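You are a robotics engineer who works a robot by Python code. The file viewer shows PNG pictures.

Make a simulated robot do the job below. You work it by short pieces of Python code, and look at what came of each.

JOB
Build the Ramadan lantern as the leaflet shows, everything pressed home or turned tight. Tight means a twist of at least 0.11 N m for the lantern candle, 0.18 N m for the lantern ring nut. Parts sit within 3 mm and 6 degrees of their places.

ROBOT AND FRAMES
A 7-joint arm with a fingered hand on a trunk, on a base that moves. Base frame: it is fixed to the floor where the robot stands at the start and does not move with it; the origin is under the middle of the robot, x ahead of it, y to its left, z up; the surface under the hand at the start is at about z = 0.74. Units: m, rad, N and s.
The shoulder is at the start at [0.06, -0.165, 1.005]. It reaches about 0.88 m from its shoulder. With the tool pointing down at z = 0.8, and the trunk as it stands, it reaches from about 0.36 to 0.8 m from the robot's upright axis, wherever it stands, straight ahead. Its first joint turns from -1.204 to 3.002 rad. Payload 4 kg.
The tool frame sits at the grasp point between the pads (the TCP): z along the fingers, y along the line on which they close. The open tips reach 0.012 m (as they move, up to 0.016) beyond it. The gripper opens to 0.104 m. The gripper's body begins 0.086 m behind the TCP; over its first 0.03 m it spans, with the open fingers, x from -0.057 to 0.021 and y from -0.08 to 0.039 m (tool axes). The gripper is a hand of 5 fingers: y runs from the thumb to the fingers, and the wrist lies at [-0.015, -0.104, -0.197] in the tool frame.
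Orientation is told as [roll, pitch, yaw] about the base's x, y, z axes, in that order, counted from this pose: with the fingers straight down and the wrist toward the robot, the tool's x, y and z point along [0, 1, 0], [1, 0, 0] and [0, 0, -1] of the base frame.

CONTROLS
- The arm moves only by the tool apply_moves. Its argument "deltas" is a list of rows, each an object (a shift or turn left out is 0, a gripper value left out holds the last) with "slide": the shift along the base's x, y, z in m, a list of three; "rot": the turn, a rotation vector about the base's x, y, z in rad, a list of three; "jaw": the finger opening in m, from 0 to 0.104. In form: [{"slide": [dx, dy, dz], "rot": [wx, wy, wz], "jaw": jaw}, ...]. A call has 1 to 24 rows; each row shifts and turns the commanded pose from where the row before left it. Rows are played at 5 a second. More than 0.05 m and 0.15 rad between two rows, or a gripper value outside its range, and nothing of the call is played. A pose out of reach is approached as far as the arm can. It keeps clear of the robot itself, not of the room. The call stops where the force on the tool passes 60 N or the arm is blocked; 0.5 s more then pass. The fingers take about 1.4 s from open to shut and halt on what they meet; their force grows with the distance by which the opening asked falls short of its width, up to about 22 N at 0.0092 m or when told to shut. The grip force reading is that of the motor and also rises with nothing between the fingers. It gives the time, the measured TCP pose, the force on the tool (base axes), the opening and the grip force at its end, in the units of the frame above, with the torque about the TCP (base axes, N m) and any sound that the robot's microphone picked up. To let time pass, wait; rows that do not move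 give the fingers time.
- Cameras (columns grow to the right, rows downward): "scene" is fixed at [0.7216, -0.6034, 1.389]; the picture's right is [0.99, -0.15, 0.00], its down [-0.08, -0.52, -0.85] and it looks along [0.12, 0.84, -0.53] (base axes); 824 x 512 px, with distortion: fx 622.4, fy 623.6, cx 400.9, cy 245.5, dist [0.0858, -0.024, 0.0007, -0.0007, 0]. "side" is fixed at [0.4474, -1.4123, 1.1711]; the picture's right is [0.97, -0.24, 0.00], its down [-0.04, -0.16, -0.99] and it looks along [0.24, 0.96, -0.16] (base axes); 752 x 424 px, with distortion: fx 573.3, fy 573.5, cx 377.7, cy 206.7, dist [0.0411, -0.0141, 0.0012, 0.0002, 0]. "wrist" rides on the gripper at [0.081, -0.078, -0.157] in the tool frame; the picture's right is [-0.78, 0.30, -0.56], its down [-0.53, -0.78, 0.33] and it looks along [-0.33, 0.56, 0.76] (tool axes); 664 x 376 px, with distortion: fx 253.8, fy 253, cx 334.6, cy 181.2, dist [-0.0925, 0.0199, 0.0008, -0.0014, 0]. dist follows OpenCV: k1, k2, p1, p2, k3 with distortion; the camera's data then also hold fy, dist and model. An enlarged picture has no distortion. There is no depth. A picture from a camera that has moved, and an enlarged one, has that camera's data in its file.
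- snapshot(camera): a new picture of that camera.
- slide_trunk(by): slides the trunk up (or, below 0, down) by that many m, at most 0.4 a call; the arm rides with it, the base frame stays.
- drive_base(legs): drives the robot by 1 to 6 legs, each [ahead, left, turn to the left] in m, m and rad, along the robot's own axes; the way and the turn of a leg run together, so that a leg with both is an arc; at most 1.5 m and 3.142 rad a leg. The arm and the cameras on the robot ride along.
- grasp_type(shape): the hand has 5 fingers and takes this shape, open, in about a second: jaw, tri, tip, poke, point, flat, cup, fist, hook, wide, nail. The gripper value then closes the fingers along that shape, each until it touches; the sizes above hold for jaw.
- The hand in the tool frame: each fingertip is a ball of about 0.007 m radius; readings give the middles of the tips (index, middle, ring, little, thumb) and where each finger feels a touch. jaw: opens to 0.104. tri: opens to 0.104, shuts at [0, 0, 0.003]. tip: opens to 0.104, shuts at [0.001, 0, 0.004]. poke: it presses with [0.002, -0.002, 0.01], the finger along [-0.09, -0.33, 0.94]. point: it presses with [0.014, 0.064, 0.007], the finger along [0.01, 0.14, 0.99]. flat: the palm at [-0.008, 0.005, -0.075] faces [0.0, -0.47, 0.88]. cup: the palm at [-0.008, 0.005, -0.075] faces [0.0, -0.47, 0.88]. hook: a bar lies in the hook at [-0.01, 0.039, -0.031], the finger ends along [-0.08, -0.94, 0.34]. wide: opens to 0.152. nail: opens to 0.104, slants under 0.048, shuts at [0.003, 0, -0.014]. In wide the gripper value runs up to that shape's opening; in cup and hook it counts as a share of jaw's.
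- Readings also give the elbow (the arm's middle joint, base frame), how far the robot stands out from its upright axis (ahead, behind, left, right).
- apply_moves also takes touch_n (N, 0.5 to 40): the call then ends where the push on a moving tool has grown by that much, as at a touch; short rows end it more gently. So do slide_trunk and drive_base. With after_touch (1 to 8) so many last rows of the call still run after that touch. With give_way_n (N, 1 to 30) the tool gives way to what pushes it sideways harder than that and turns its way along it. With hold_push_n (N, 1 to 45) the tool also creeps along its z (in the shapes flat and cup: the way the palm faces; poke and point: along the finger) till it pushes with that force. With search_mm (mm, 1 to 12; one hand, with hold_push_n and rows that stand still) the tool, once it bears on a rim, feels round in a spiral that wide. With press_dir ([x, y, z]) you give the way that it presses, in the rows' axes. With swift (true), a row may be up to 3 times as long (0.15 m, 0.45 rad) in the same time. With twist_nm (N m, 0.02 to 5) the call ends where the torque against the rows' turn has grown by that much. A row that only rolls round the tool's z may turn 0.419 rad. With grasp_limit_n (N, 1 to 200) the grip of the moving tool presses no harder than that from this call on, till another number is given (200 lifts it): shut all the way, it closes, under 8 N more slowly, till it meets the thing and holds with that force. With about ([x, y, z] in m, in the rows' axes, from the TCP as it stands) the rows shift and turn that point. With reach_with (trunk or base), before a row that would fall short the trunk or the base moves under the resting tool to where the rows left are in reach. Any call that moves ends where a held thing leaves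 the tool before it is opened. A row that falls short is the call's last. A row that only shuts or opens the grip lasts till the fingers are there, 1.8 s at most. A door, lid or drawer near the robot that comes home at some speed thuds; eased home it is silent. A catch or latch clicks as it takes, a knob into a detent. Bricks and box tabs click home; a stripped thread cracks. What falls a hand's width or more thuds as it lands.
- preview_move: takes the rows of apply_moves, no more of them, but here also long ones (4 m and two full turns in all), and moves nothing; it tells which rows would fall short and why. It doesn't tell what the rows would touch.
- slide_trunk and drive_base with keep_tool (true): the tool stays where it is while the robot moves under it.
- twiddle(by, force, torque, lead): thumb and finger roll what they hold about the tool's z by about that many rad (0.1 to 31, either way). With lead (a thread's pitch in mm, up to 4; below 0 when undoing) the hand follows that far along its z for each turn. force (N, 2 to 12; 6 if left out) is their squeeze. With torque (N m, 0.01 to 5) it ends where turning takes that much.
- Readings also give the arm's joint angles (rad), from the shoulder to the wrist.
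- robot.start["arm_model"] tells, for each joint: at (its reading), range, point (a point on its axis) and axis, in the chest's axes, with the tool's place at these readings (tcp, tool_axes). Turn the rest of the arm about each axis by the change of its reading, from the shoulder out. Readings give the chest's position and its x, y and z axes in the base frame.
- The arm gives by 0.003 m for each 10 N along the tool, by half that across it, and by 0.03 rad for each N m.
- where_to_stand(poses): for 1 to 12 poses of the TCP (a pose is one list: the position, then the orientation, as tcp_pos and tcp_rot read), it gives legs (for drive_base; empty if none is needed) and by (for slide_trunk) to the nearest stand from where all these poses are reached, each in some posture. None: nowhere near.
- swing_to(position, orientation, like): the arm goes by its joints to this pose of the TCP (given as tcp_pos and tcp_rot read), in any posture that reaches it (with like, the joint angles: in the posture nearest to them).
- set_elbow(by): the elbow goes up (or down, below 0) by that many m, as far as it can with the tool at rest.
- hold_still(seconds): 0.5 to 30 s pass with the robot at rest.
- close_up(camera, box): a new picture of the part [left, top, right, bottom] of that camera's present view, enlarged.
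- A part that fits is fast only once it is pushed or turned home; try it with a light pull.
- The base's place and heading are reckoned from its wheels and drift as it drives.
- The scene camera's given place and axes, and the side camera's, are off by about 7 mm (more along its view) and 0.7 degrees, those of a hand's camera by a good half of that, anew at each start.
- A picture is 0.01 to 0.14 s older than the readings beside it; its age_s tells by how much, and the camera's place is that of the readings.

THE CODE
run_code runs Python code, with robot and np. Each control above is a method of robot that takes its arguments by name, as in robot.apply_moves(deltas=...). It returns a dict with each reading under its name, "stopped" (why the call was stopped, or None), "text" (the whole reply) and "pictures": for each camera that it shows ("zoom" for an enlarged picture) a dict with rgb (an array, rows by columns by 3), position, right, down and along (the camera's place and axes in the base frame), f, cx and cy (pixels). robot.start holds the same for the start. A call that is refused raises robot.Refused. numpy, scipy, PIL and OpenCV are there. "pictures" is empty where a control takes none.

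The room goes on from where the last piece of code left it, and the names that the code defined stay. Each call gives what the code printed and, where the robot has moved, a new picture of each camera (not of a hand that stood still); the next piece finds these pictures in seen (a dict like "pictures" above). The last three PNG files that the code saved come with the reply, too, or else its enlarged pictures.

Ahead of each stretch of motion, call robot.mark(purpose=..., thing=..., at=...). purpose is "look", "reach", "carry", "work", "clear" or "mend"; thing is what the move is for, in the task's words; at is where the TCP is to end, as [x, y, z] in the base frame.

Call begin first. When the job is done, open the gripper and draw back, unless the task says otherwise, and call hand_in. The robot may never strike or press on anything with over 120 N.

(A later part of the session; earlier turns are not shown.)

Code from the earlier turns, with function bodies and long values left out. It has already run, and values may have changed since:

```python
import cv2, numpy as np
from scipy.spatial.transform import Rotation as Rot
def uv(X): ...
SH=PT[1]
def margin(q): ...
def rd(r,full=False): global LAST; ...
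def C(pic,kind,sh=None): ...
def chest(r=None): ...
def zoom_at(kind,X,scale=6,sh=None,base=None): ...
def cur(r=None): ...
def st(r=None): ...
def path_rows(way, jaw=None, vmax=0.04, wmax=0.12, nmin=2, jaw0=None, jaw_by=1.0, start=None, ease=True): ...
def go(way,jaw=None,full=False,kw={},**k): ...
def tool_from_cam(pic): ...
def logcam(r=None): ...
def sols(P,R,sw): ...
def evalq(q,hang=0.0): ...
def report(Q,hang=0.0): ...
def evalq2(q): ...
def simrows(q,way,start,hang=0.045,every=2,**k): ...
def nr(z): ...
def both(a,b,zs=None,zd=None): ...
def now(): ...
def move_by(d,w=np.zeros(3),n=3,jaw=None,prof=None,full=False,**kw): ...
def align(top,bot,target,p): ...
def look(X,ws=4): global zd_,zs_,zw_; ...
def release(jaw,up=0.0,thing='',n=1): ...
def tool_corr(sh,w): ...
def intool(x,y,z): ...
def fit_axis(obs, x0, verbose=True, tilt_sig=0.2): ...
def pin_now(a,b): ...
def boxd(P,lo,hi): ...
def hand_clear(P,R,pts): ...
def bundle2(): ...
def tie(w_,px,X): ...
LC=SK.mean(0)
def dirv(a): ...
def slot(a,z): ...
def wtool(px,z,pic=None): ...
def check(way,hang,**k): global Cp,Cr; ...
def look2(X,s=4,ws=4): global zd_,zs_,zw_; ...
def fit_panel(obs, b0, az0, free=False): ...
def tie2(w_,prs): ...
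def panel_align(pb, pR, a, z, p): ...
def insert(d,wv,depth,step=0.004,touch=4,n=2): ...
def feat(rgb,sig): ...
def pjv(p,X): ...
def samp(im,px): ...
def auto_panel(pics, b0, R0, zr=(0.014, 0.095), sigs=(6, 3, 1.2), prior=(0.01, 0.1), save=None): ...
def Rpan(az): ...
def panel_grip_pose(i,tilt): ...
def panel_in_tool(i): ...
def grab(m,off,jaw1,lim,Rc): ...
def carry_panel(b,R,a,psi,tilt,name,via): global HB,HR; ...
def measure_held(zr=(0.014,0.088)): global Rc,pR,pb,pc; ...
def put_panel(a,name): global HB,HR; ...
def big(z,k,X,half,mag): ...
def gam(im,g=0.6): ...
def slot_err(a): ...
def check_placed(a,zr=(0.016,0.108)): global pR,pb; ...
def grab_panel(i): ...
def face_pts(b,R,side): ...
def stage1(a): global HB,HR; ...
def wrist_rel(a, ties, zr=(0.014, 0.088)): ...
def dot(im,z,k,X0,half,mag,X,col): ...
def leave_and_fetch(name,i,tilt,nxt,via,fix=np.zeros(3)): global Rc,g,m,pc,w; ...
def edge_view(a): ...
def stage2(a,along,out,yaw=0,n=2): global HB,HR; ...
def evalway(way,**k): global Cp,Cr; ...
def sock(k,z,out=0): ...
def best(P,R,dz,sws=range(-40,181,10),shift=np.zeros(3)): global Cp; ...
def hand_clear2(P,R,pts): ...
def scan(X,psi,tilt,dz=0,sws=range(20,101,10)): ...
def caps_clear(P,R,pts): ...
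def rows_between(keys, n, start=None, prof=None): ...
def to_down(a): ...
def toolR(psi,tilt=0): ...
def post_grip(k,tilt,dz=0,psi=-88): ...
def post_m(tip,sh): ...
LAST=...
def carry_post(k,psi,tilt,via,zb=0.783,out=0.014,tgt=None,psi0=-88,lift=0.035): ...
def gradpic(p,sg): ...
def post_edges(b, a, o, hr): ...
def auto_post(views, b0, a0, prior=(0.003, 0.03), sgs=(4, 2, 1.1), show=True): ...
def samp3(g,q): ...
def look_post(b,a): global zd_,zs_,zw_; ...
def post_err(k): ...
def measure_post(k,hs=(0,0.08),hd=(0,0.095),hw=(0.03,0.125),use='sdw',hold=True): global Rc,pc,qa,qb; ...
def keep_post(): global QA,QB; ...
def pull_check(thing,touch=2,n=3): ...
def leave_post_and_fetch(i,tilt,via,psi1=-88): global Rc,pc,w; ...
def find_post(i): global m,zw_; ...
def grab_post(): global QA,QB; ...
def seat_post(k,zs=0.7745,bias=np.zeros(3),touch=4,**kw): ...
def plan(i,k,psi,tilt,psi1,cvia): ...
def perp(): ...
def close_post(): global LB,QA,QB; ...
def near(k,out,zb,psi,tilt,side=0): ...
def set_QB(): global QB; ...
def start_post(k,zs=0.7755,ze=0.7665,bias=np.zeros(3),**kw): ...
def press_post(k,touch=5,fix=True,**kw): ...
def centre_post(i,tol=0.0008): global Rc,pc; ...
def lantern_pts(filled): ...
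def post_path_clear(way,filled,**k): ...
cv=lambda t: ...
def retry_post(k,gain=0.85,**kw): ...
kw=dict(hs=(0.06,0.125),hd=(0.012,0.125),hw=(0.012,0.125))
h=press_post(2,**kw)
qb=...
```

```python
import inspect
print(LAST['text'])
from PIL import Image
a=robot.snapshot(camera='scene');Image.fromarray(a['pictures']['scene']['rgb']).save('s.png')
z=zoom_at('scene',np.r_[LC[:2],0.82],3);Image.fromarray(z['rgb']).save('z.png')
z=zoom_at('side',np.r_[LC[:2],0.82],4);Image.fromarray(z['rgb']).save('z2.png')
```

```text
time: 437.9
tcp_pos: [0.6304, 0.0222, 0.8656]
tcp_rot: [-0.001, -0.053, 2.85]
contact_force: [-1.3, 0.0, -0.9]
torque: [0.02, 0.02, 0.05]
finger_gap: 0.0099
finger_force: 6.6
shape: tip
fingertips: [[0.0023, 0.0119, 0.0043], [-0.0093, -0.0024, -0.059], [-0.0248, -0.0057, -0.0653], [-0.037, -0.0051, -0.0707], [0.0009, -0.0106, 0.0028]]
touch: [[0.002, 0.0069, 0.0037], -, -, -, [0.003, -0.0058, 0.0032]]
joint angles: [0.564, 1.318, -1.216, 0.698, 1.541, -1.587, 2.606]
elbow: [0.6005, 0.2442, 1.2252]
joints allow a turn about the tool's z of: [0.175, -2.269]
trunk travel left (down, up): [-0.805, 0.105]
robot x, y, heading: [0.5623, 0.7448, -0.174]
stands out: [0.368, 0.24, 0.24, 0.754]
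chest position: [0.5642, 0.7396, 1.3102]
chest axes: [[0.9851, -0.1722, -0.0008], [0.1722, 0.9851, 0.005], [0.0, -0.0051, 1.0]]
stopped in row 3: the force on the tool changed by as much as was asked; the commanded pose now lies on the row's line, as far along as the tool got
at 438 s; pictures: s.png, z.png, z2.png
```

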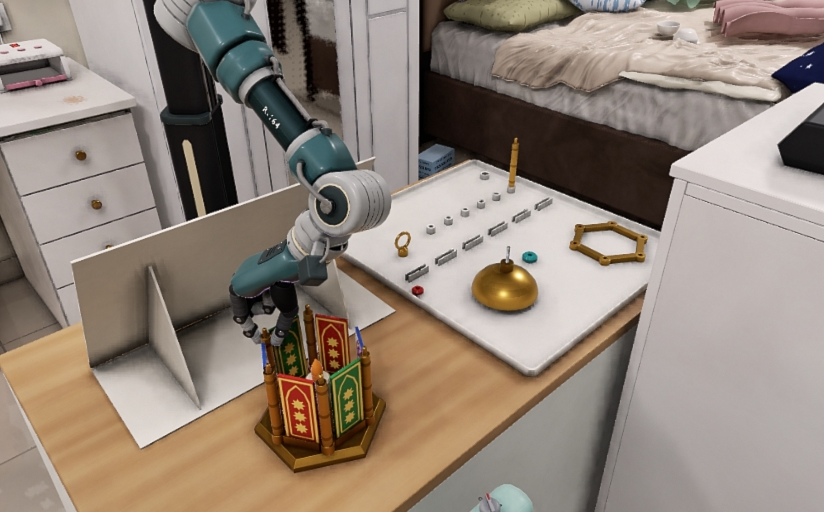

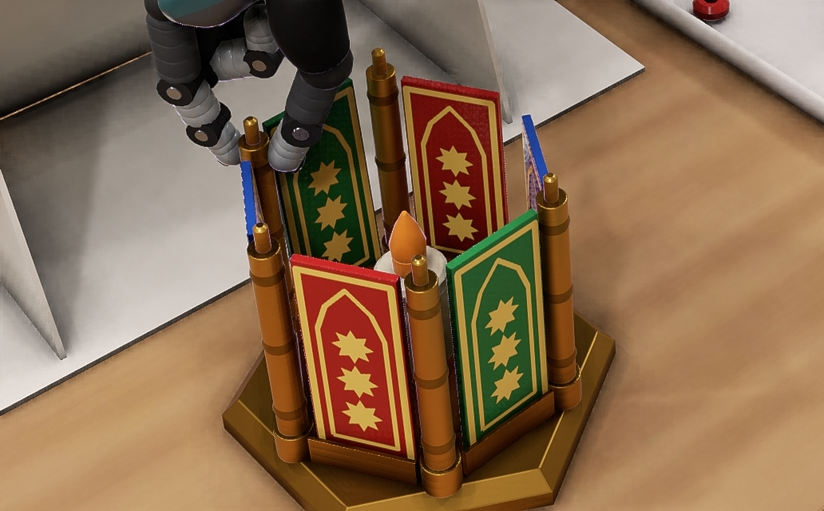

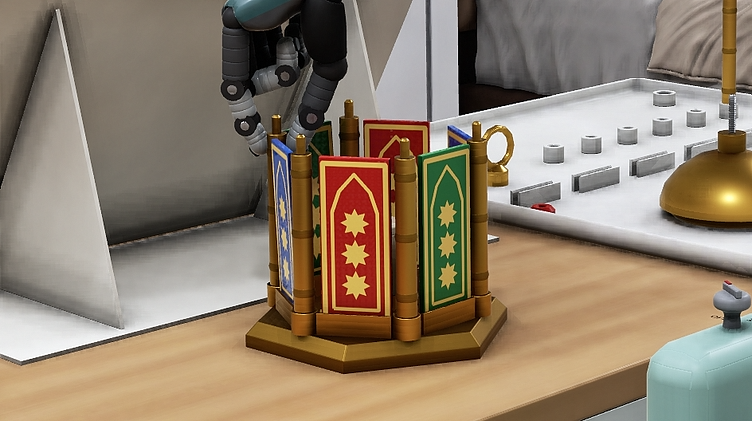

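```python
import cv2
def overlay_panels(z,kind,name,As=range(30,360,60)):
    c=C(z,kind);im=np.ascontiguousarray(z['rgb'].copy())
    for a in As:
        P=[slot(a,0.8695)+dirv(a-90)*s+dirv(a)*t for s,t in[(-.0222,-.002),(.0222,-.002),(.0222,.002),(-.0222,.002)]]
        px=pjv(c,np.array(P));cv2.polylines(im,[np.round(px*16).astype(np.int32)],True,(255,255,0),1,cv2.LINE_AA,4)
    for k in range(6):
        px=pjv(c,np.array([sock(k,0.882),sock(k,0.8705)]))
        for q in px: cv2.circle(im,tuple(np.round(q*16).astype(int)),32,(0,255,255),-1,cv2.LINE_AA,4)
    Image.fromarray(im).save(name)
overlay_panels(zoom_at('scene',np.r_[LC[:2],0.86],4.5),'scene','a.png')
overlay_panels(zoom_at('side',np.r_[LC[:2],0.85],6),'side','b.png')
w=robot.snapshot(camera='wrist')['pictures']['wrist']
overlay_panels(zoom_at('wrist',sock(2,0.86),2.5),'wrist','c.png')
```

```text
at 438 s; pictures: a.png, b.png, c.png
```

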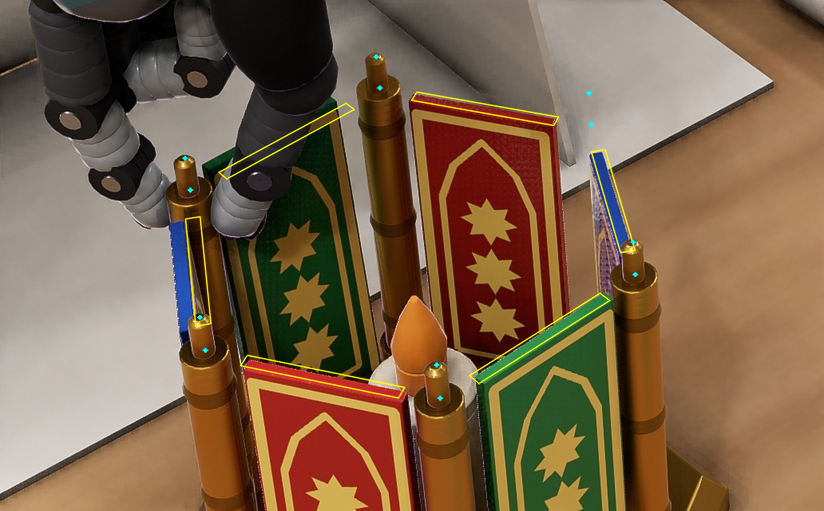

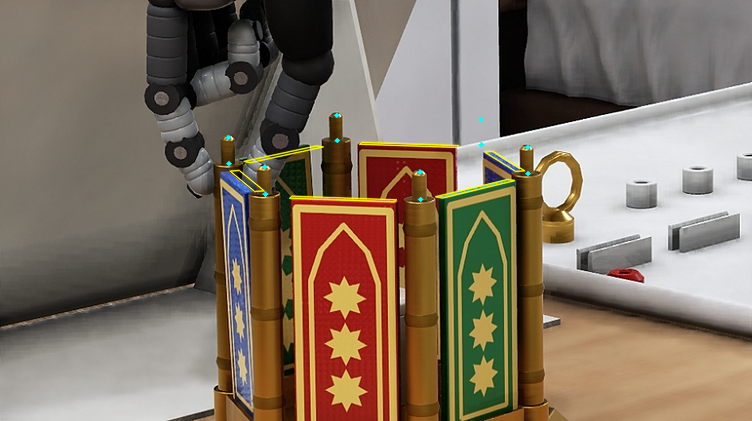

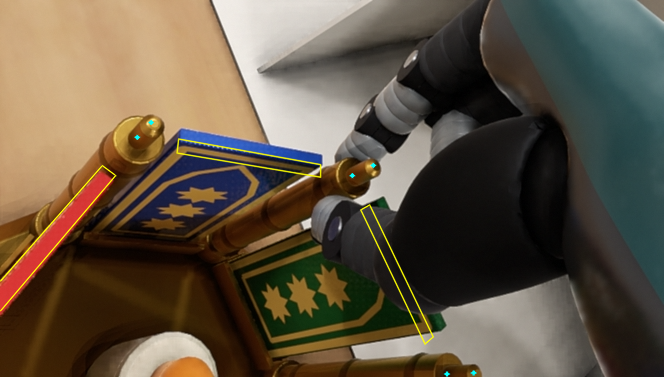

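```python
p,R=cur();robot.mark(purpose='clear',thing='post',at=p.tolist())
r=rd(robot.apply_moves(deltas=[{'jaw':0.036}]));print(r['fingertips'],r.get('touch'))
p,R=cur();IT=np.array(r['fingertips'][0]);TT=np.array(r['fingertips'][4])
def wall(X,a):
    e=X-slot(a,X[2]);return np.array([e@dirv(a-90),e@dirv(a),X[2]])
print('index',wall(p+R@IT,150),wall(p+R@IT,90),'thumb',wall(p+R@TT,150),wall(p+R@TT,90))
pc,Rc=tool_from_cam(logcam());print(uv(pc),uv(p),uv(now()[0]))
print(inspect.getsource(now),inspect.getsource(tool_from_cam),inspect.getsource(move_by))
```

```text
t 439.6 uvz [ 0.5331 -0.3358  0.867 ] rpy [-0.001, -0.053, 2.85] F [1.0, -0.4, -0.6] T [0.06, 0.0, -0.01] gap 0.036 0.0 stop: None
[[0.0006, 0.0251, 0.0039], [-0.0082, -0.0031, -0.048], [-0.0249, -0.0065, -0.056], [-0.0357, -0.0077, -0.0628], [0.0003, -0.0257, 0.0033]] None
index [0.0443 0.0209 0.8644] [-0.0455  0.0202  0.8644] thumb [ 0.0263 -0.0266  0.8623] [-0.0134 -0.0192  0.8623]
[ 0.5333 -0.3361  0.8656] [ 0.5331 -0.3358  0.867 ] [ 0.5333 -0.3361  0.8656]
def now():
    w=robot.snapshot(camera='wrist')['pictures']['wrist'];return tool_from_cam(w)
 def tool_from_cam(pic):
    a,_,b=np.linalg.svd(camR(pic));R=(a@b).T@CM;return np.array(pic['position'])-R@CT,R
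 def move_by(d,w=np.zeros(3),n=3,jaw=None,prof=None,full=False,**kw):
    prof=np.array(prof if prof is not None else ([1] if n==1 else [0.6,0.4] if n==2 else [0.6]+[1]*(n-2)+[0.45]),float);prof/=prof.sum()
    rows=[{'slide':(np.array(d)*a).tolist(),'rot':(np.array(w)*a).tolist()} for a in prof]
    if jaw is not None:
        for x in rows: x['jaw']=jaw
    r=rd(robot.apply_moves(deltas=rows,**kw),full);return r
at 440 s; pictures: scene, wrist, side
```

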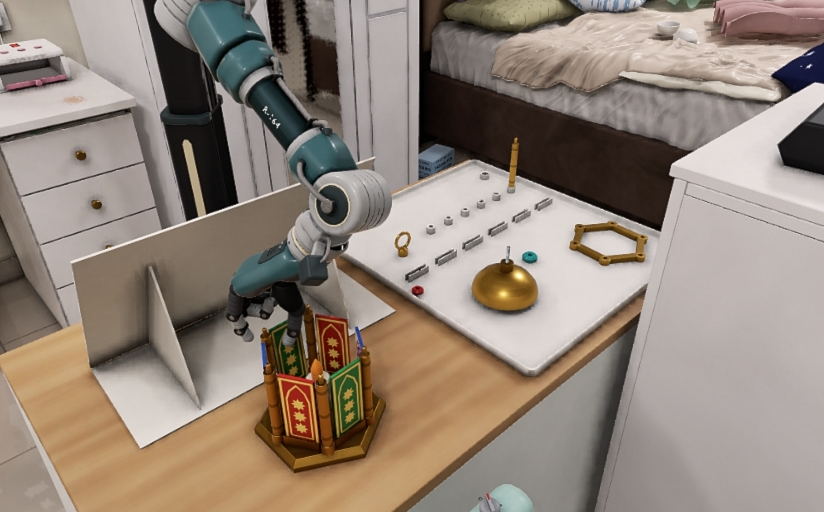

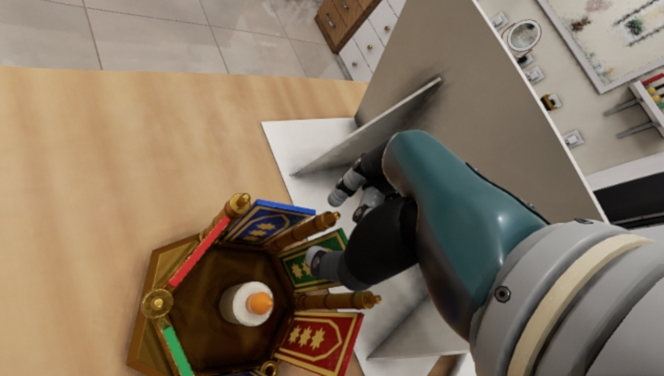

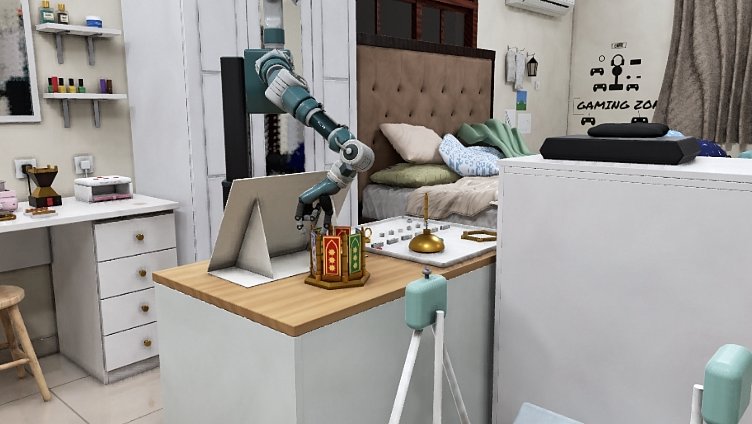

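```python
def wpt(a,al,out,z): return slot(a,z)+dirv(a-90)*al+dirv(a)*out
psi=-231
R=toolR(psi,0);print(np.degrees(Rot.from_matrix(R@cur()[1].T).as_rotvec()))
way=[(wpt(150,0.025,0.021,0.862)-R@IT,psi,0),(wpt(150,0.008,0.017,0.861)-R@IT,psi,0),(wpt(150,0.007,0.0095,0.861)-R@IT,psi,0)]
c,Q=check(way,0.0,vmax=0.01)
robot.mark(purpose='mend',thing='blue panel',at=way[-1][0].tolist())
r=go(way,vmax=0.01,kw=dict(touch_n=2));pc,Rc=tool_from_cam(logcam());print(r.get('touch'),wall(pc+Rc@IT,150))
overlay_panels(zoom_at('scene',np.r_[LC[:2],0.86],4.5),'scene','a.png')
overlay_panels(zoom_at('side',np.r_[LC[:2],0.85],6),'side','b.png')
overlay_panels(zoom_at('wrist',sock(2,0.86),2.5),'wrist','c.png')
```

```text
[-0.0654 -0.0186 -0.09  ]
rows 6 min clear 0.042 at row 0 min margin 0.00 err 0.0153 max dq 0.35 end sw -69 [ 0.8   1.   -0.55  0.03  0.64 -1.62  2.23]
t 441.4 uvz [ 0.5211 -0.3596  0.8633] rpy [-0.002, -0.053, 2.85] F [-0.7, 0.2, 0.8] T [-0.03, -0.02, -0.02] gap 0.0361 0.1 stop: None
   psi 129.1 sw -97 q [ 0.773  1.018 -1.159  0.035  1.288 -1.588  2.248] elbow [ 0.7183 -0.1628  1.1771] chest z 1.3096 leaflet fore 0.079
   miss mm [-3.4 14.3 -0.3]
None [0.0166 0.0203 0.8598]
at 441 s; pictures: scene, wrist, side, a.png, b.png, c.png
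```

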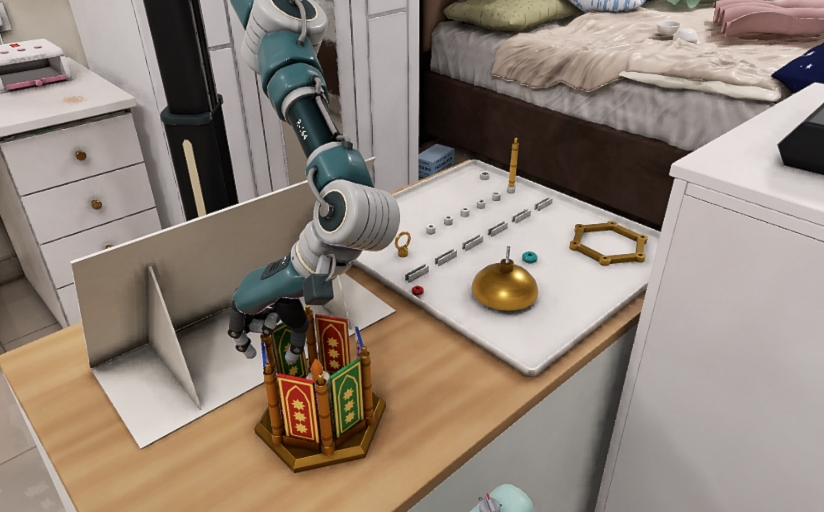

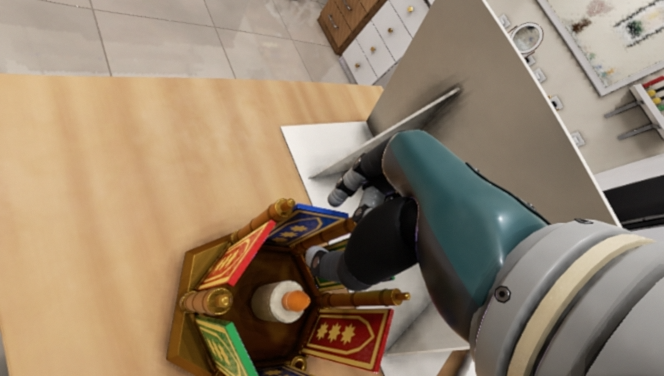

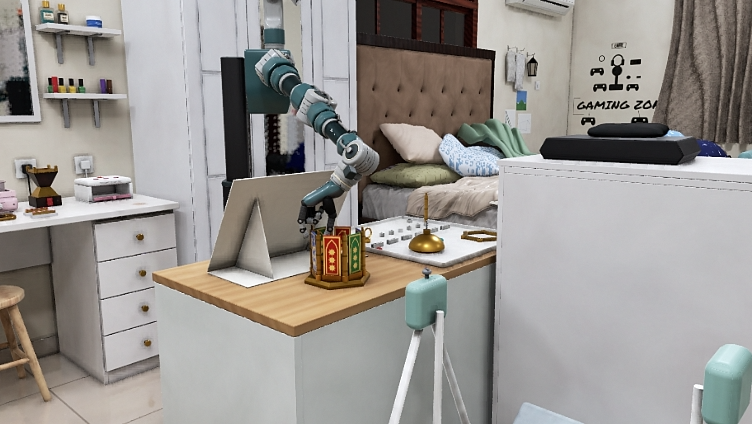

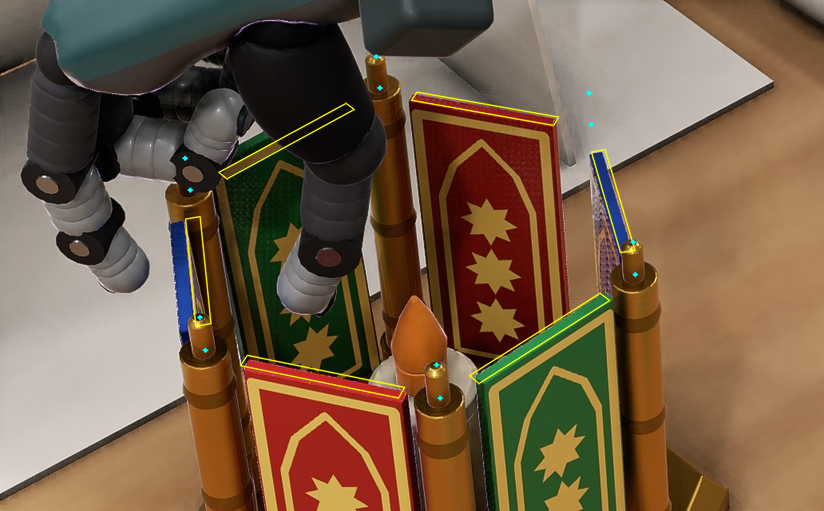

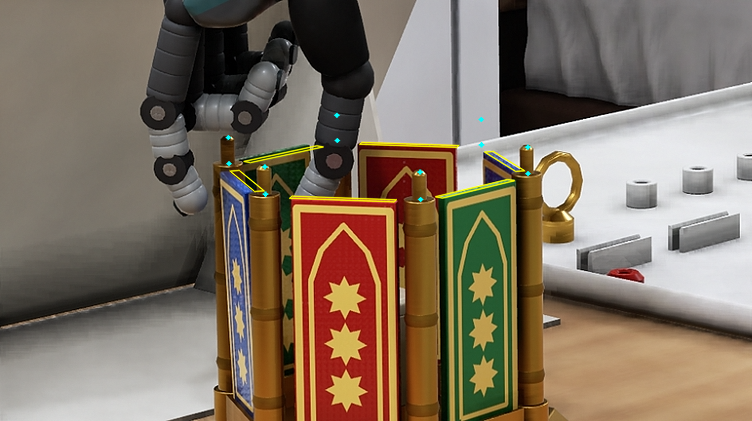

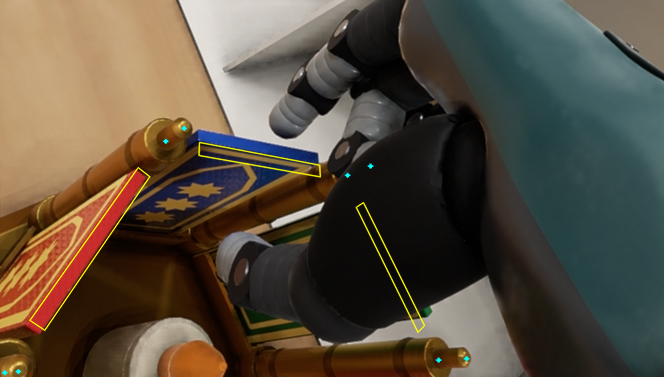

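```python
print(LAST['text'])
for ps in(-222,-215,-208,-200):
    R=toolR(ps,0)
    way=[(wpt(150,0.012,0.018,0.861)-R@IT,ps,0),(wpt(150,0.010,0.0095,0.861)-R@IT,ps,0)]
    print(ps);c,Q=check(way,0.0,vmax=0.01,wmax=0.08)
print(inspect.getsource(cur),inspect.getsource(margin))
```

```text
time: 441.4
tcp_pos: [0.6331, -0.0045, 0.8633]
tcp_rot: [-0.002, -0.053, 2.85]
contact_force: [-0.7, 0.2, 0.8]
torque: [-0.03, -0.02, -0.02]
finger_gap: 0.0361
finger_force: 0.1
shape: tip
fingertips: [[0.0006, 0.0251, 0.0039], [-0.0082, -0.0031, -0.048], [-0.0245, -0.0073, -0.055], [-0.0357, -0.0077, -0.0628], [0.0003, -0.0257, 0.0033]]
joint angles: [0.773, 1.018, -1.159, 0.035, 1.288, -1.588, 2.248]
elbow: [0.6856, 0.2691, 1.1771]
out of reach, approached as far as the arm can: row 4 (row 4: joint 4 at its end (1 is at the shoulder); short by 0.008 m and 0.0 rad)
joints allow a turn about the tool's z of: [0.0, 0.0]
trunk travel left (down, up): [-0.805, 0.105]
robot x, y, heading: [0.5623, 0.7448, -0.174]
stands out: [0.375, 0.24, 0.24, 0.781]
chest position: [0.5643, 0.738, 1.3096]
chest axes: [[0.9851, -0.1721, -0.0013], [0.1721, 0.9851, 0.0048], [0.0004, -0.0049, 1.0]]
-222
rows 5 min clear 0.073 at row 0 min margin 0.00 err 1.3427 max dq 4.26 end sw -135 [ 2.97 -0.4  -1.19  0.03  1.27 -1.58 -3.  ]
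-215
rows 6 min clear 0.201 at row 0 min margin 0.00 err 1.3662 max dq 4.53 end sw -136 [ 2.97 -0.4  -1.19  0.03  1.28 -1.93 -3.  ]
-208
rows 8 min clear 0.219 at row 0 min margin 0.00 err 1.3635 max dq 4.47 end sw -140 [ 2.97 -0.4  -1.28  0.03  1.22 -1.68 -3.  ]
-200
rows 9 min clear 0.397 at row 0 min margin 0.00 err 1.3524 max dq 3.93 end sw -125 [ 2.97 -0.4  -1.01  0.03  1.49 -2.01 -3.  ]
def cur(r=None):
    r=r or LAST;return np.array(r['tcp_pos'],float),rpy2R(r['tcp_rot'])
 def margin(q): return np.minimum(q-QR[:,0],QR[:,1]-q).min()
at 441 s; pictures: none, as the robot has not moved
```

```python
Cp,Cr=chest();S=Cp+Cr@SH;WR=np.array([-0.015,-0.104,-0.197])
p,R=cur();print('now',np.linalg.norm(p+R@WR-S))
print(robot.preview_move(deltas=[{}])['text'])
for ps in(-231,-222,-215,-208,-200):
    R=toolR(ps,0);print(ps,[round(float(np.linalg.norm(wpt(150,al,o,0.861)-R@IT+R@WR-S)),4) for al,o in((0.012,0.018),(0.01,0.0083))],[round(float(np.linalg.norm(wpt(90,al,o,0.861)-R@IT+R@WR-S)),4) for al,o in((-0.008,0.02),(-0.008,0.0083))])
R=toolR(-212,0);way=[(wpt(150,0.013,0.019,0.861)-R@IT,-212,0)]
rows,poses=path_rows(way,vmax=0.01,wmax=0.09);print(len(rows),robot.preview_move(deltas=rows)['text'])
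```

```text
now 0.6615811317816571
every row is in reach
fingertips at the last pose, as now bent (base frame): [[0.608, 0.004, 0.861], [0.64, 0.004, 0.911], [0.649, 0.018, 0.918], [0.653, 0.028, 0.925], [0.657, -0.01, 0.859]]
-231 [0.6668, 0.6702] [0.6267, 0.637]
-222 [0.6478, 0.6514] [0.6085, 0.6188]
-215 [0.6325, 0.6361] [0.5937, 0.604]
-208 [0.617, 0.6206] [0.5786, 0.5888]
-200 [0.5992, 0.6028] [0.5611, 0.5713]
5 every row is in reach
fingertips at the last pose, as now bent (base frame): [[0.609, 0.0, 0.861], [0.639, 0.01, 0.912], [0.643, 0.026, 0.918], [0.644, 0.037, 0.925], [0.66, 0.002, 0.86]]
at 441 s; pictures: scene, wrist, side
```

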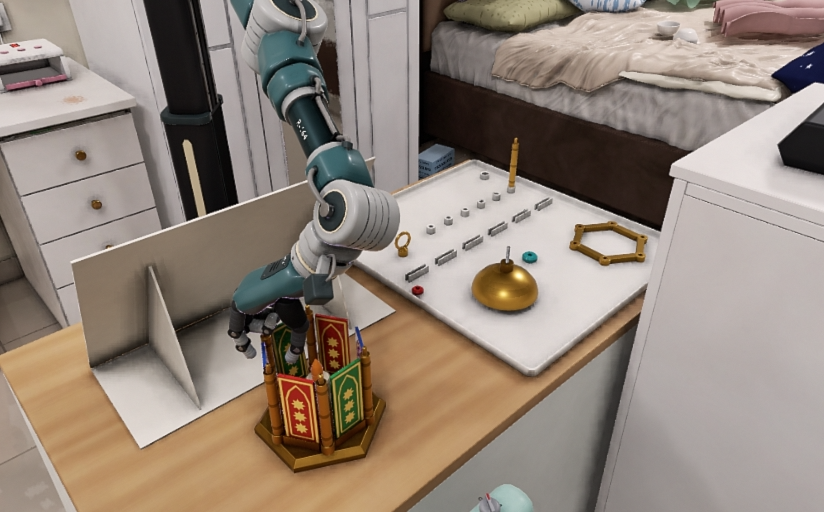

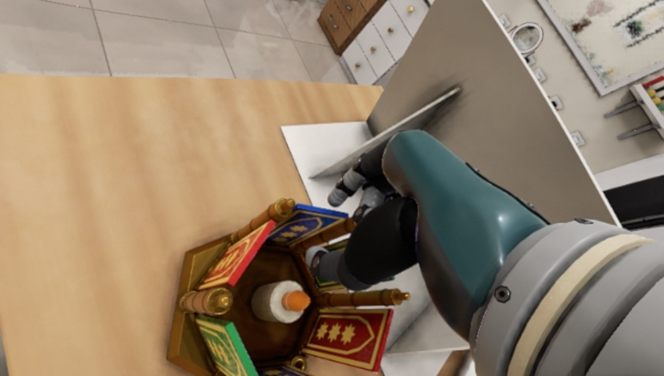

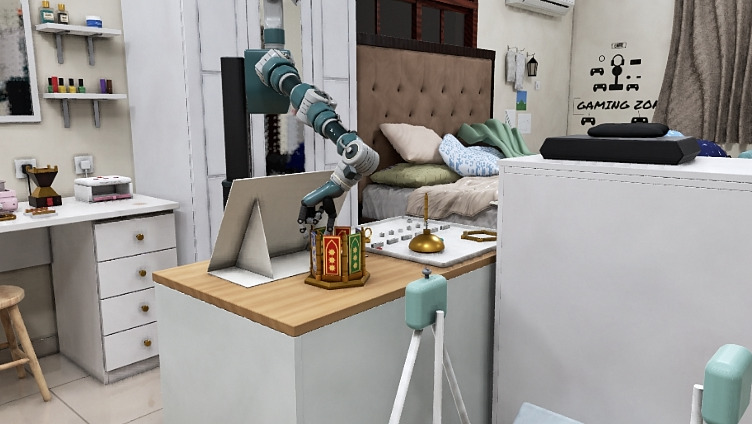

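```python
ps=-213;R=toolR(ps,0);way=[(wpt(150,0.013,0.018,0.861)-R@IT,ps,0)]
robot.mark(purpose='mend',thing='blue panel',at=(wpt(150,0.011,0.0083,0.861)-R@IT).tolist())
r=go(way,vmax=0.01,wmax=0.07,kw=dict(touch_n=3));pc,Rc=tool_from_cam(logcam());print(r.get('touch'),wall(pc+Rc@IT,150))
overlay_panels(zoom_at('scene',np.r_[LC[:2],0.86],4.5),'scene','a.png')
```

```text
t 443.0 uvz [ 0.527  -0.3554  0.864 ] rpy [0.004, -0.049, -3.127] F [0.0, -0.2, 0.2] T [0.01, 0.0, -0.03] gap 0.0361 0.0 stop: None
   psi 146.6 sw 56 q [ 0.583  1.361 -1.279  0.815  1.422 -1.457  2.456] elbow [ 0.6234 -0.1314  1.2376] chest z 1.3077 leaflet hand 0.094
   miss mm [1.8 3.1 0.4]
None [0.0149 0.0185 0.8622]
at 443 s; pictures: scene, wrist, side, a.png
```

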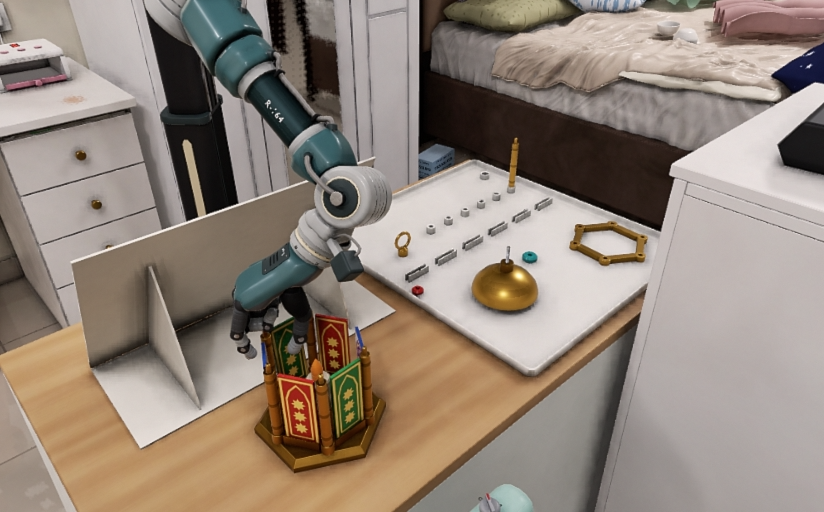

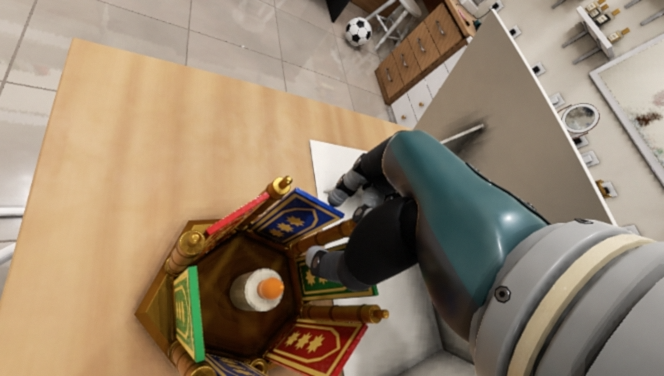

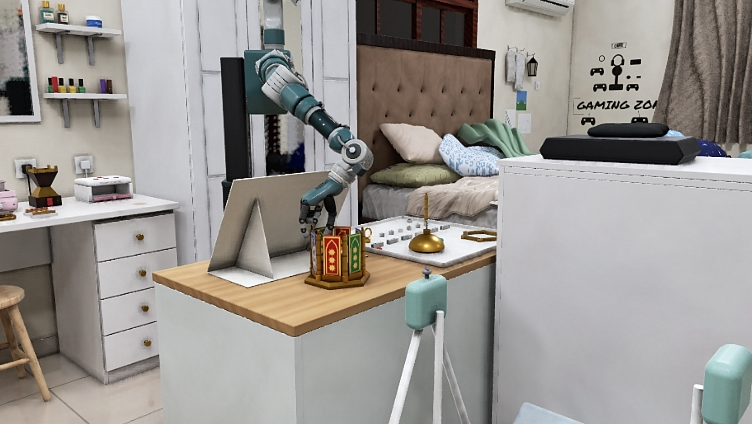

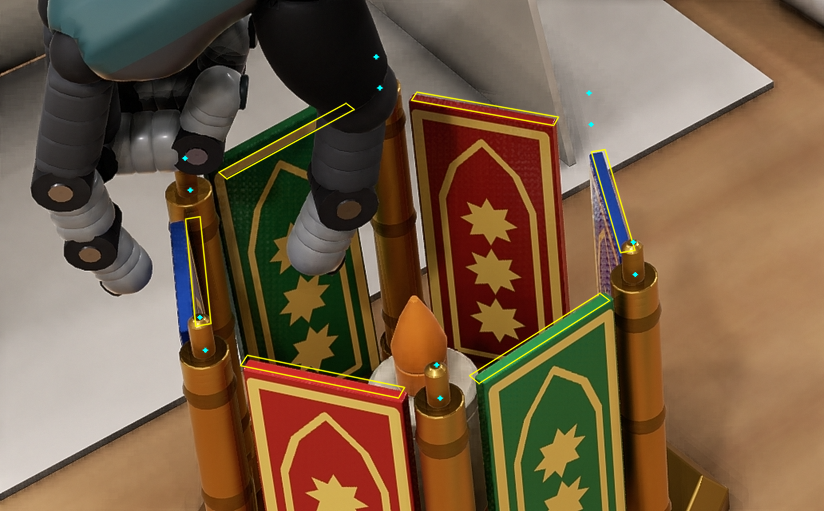

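```python
rows=[{'slide':(dirv(60)*-0.005).tolist(),'jaw':0.030},{'jaw':0.025},{'jaw':0.021},{'jaw':0.017}]
r=rd(robot.apply_moves(deltas=rows));pc,Rc=tool_from_cam(logcam());print(r.get('touch'),r['fingertips'][0],wall(pc+Rc@np.array(r['fingertips'][0]),150))
overlay_panels(zoom_at('scene',np.r_[LC[:2],0.86],4.5),'scene','a.png')
overlay_panels(zoom_at('side',np.r_[LC[:2],0.85],6),'side','b.png')
```

```text
t 445.0 uvz [ 0.5235 -0.3612  0.8631] rpy [0.003, -0.046, -3.128] F [-0.9, -0.2, 0.5] T [0.01, 0.01, -0.01] gap 0.0166 0.0 stop: None
None [0.0011, 0.0141, 0.004] [0.008  0.0072 0.8626]
at 445 s; pictures: scene, wrist, side, a.png, b.png
```

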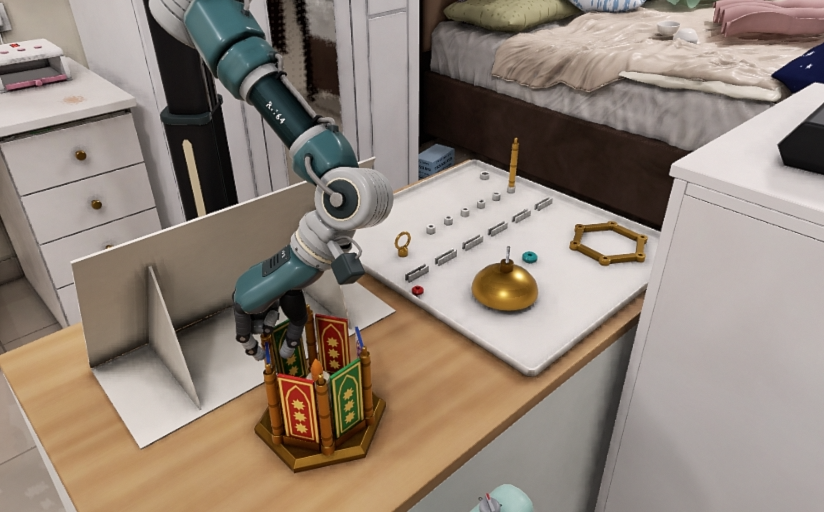

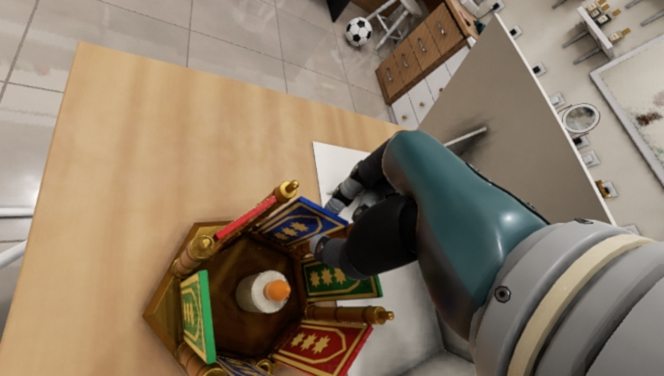

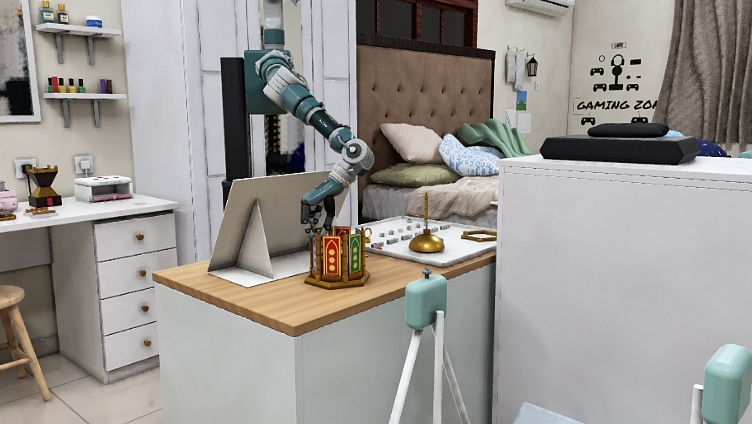

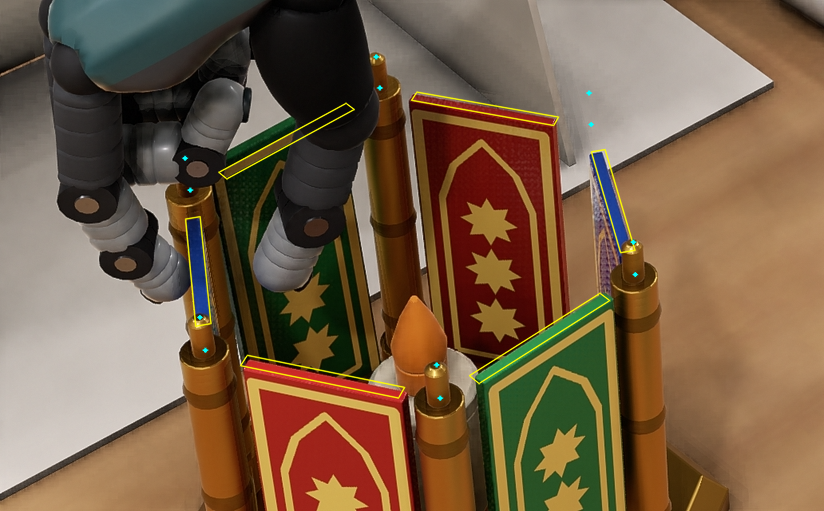

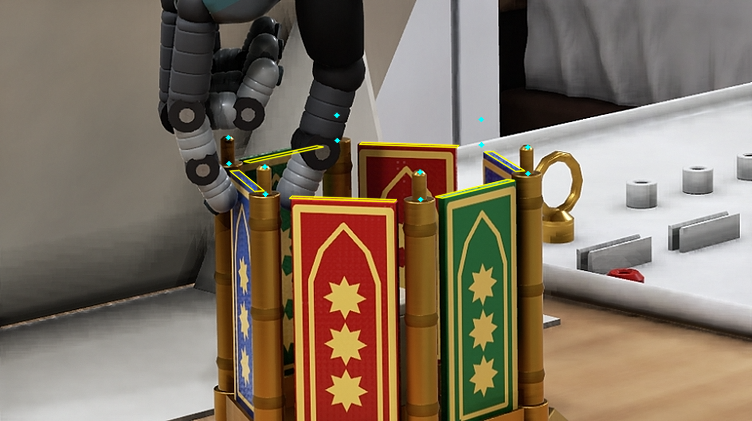

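```python
p,R0=cur()
def ipose(X,ps): return (X-toolR(ps,0)@IT,ps,0)
way=[ipose(wpt(150,0.013,0.019,0.862),-213),ipose(sock(2,0.863,0.024),-222),ipose(wpt(90,-0.028,0.022,0.862),-229),ipose(wpt(90,-0.010,0.020,0.861),-231)]
c,Q=check(way,0.0,vmax=0.014,wmax=0.07);assert min(margin(q) for q in Q)>0.1
rows,poses=path_rows(way,0.036,vmax=0.014,wmax=0.07,jaw_by=0.01)
L=lantern_pts([1,2,3,4,5])
for P,R in poses: print([round(float(np.linalg.norm(L-(P+R@t),axis=1).min()-0.0063)*1e3,1) for t in(IT,TT,TT+[0,-0.008,-0.018])],round(hand_clear2(P,R,L),3) if False else '')
```

```text
rows 8 min clear 0.031 at row 3 min margin 0.31 err 0.0000 max dq 0.07 end sw 62 [ 0.63  1.3  -1.24  0.77  1.53 -1.62  2.69]
[7.2, 24.9, 33.3] 
[8.9, 18.7, 28.1] 
[9.1, 14.5, 22.1] 
[12.2, 10.5, 18.8] 
[10.4, 11.9, 20.4] 
[7.5, 14.9, 18.4] 
[6.5, 11.1, 14.2] 
[5.6, 9.7, 11.2]
at 445 s; pictures: none, as the robot has not moved
```

```python
robot.mark(purpose='mend',thing='green panel',at=(wpt(90,-0.005,0.0075,0.861)-toolR(-231)@IT).tolist())
rows=[{'jaw':0.030}]+rows
r=rd(robot.apply_moves(deltas=rows));st();pc,Rc=tool_from_cam(logcam());print(r.get('touch'),wall(pc+Rc@np.array(r['fingertips'][0]),90),wall(pc+Rc@np.array(r['fingertips'][4]),90))
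overlay_panels(zoom_at('scene',np.r_[LC[:2],0.86],4.5),'scene','a.png')
overlay_panels(zoom_at('wrist',sock(2,0.86),2.5),'wrist','c.png')
```

```text
t 447.7 uvz [ 0.5677 -0.3361  0.8655] rpy [-0.005, -0.056, 2.856] F [-0.2, -0.2, -0.2] T [0.01, 0.01, 0.01] gap 0.036 0.0 stop: None
   psi 129.4 sw 61 q [ 0.611  1.316 -1.225  0.785  1.524 -1.625  2.688] elbow [ 0.6341 -0.1378  1.2265] chest z 1.3077 leaflet hand 0.088
None [-0.0103  0.0199  0.8628] [ 0.021  -0.0186  0.8612]
at 448 s; pictures: scene, wrist, side, a.png, c.png
```

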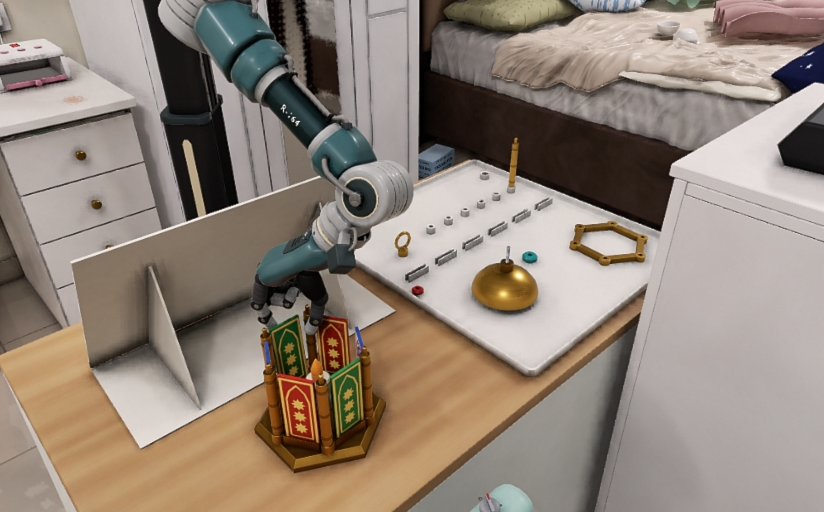

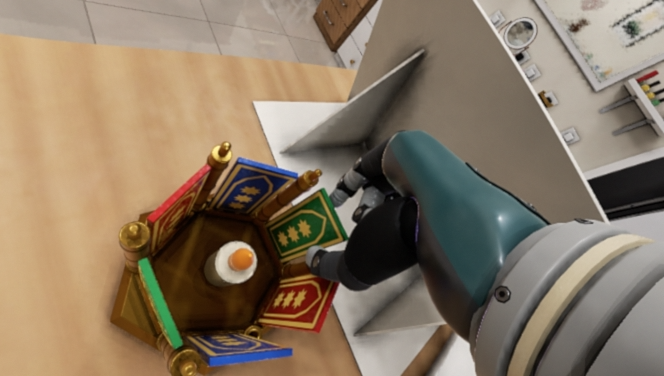

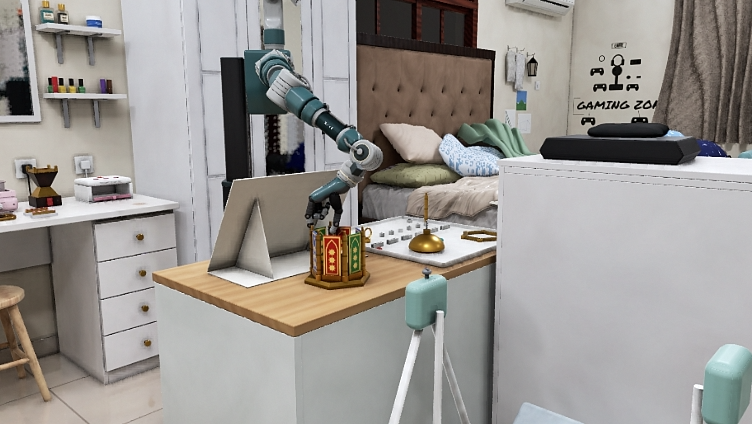

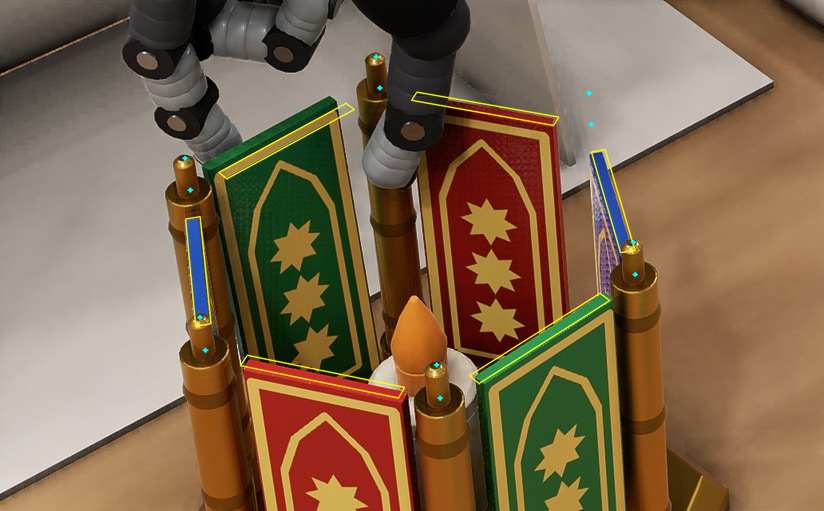

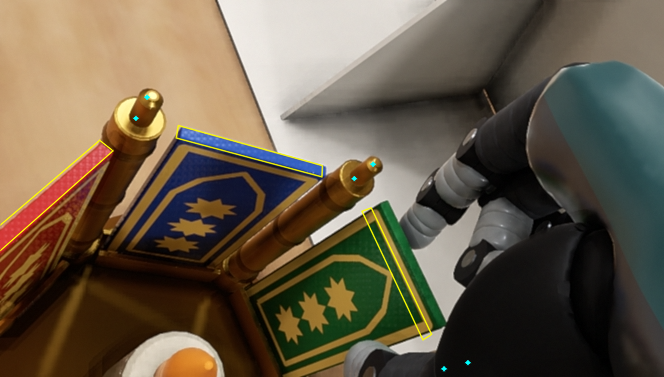

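```python
n=dirv(90)
rows=[{'slide':(n*-0.0035).tolist(),'jaw':0.032},{'slide':(n*-0.0025).tolist(),'jaw':0.028},{'slide':(n*-0.0012).tolist(),'jaw':0.024}]
r=rd(robot.apply_moves(deltas=rows));pc,Rc=tool_from_cam(logcam());print(r.get('touch'),wall(pc+Rc@np.array(r['fingertips'][0]),90),wall(pc+Rc@np.array(r['fingertips'][4]),90))
overlay_panels(zoom_at('scene',np.r_[LC[:2],0.86],4.5),'scene','a.png')
overlay_panels(zoom_at('wrist',sock(2,0.86),2.5),'wrist','c.png')
```

```text
t 448.7 uvz [ 0.5681 -0.3425  0.8637] rpy [-0.005, -0.056, 2.856] F [0.2, 0.2, -0.3] T [-0.01, 0.02, -0.02] gap 0.0276 4.3 stop: None
None [-0.0073  0.0073  0.8627] [ 0.0159 -0.0217  0.8624]
at 449 s; pictures: scene, wrist, side, a.png, c.png
```

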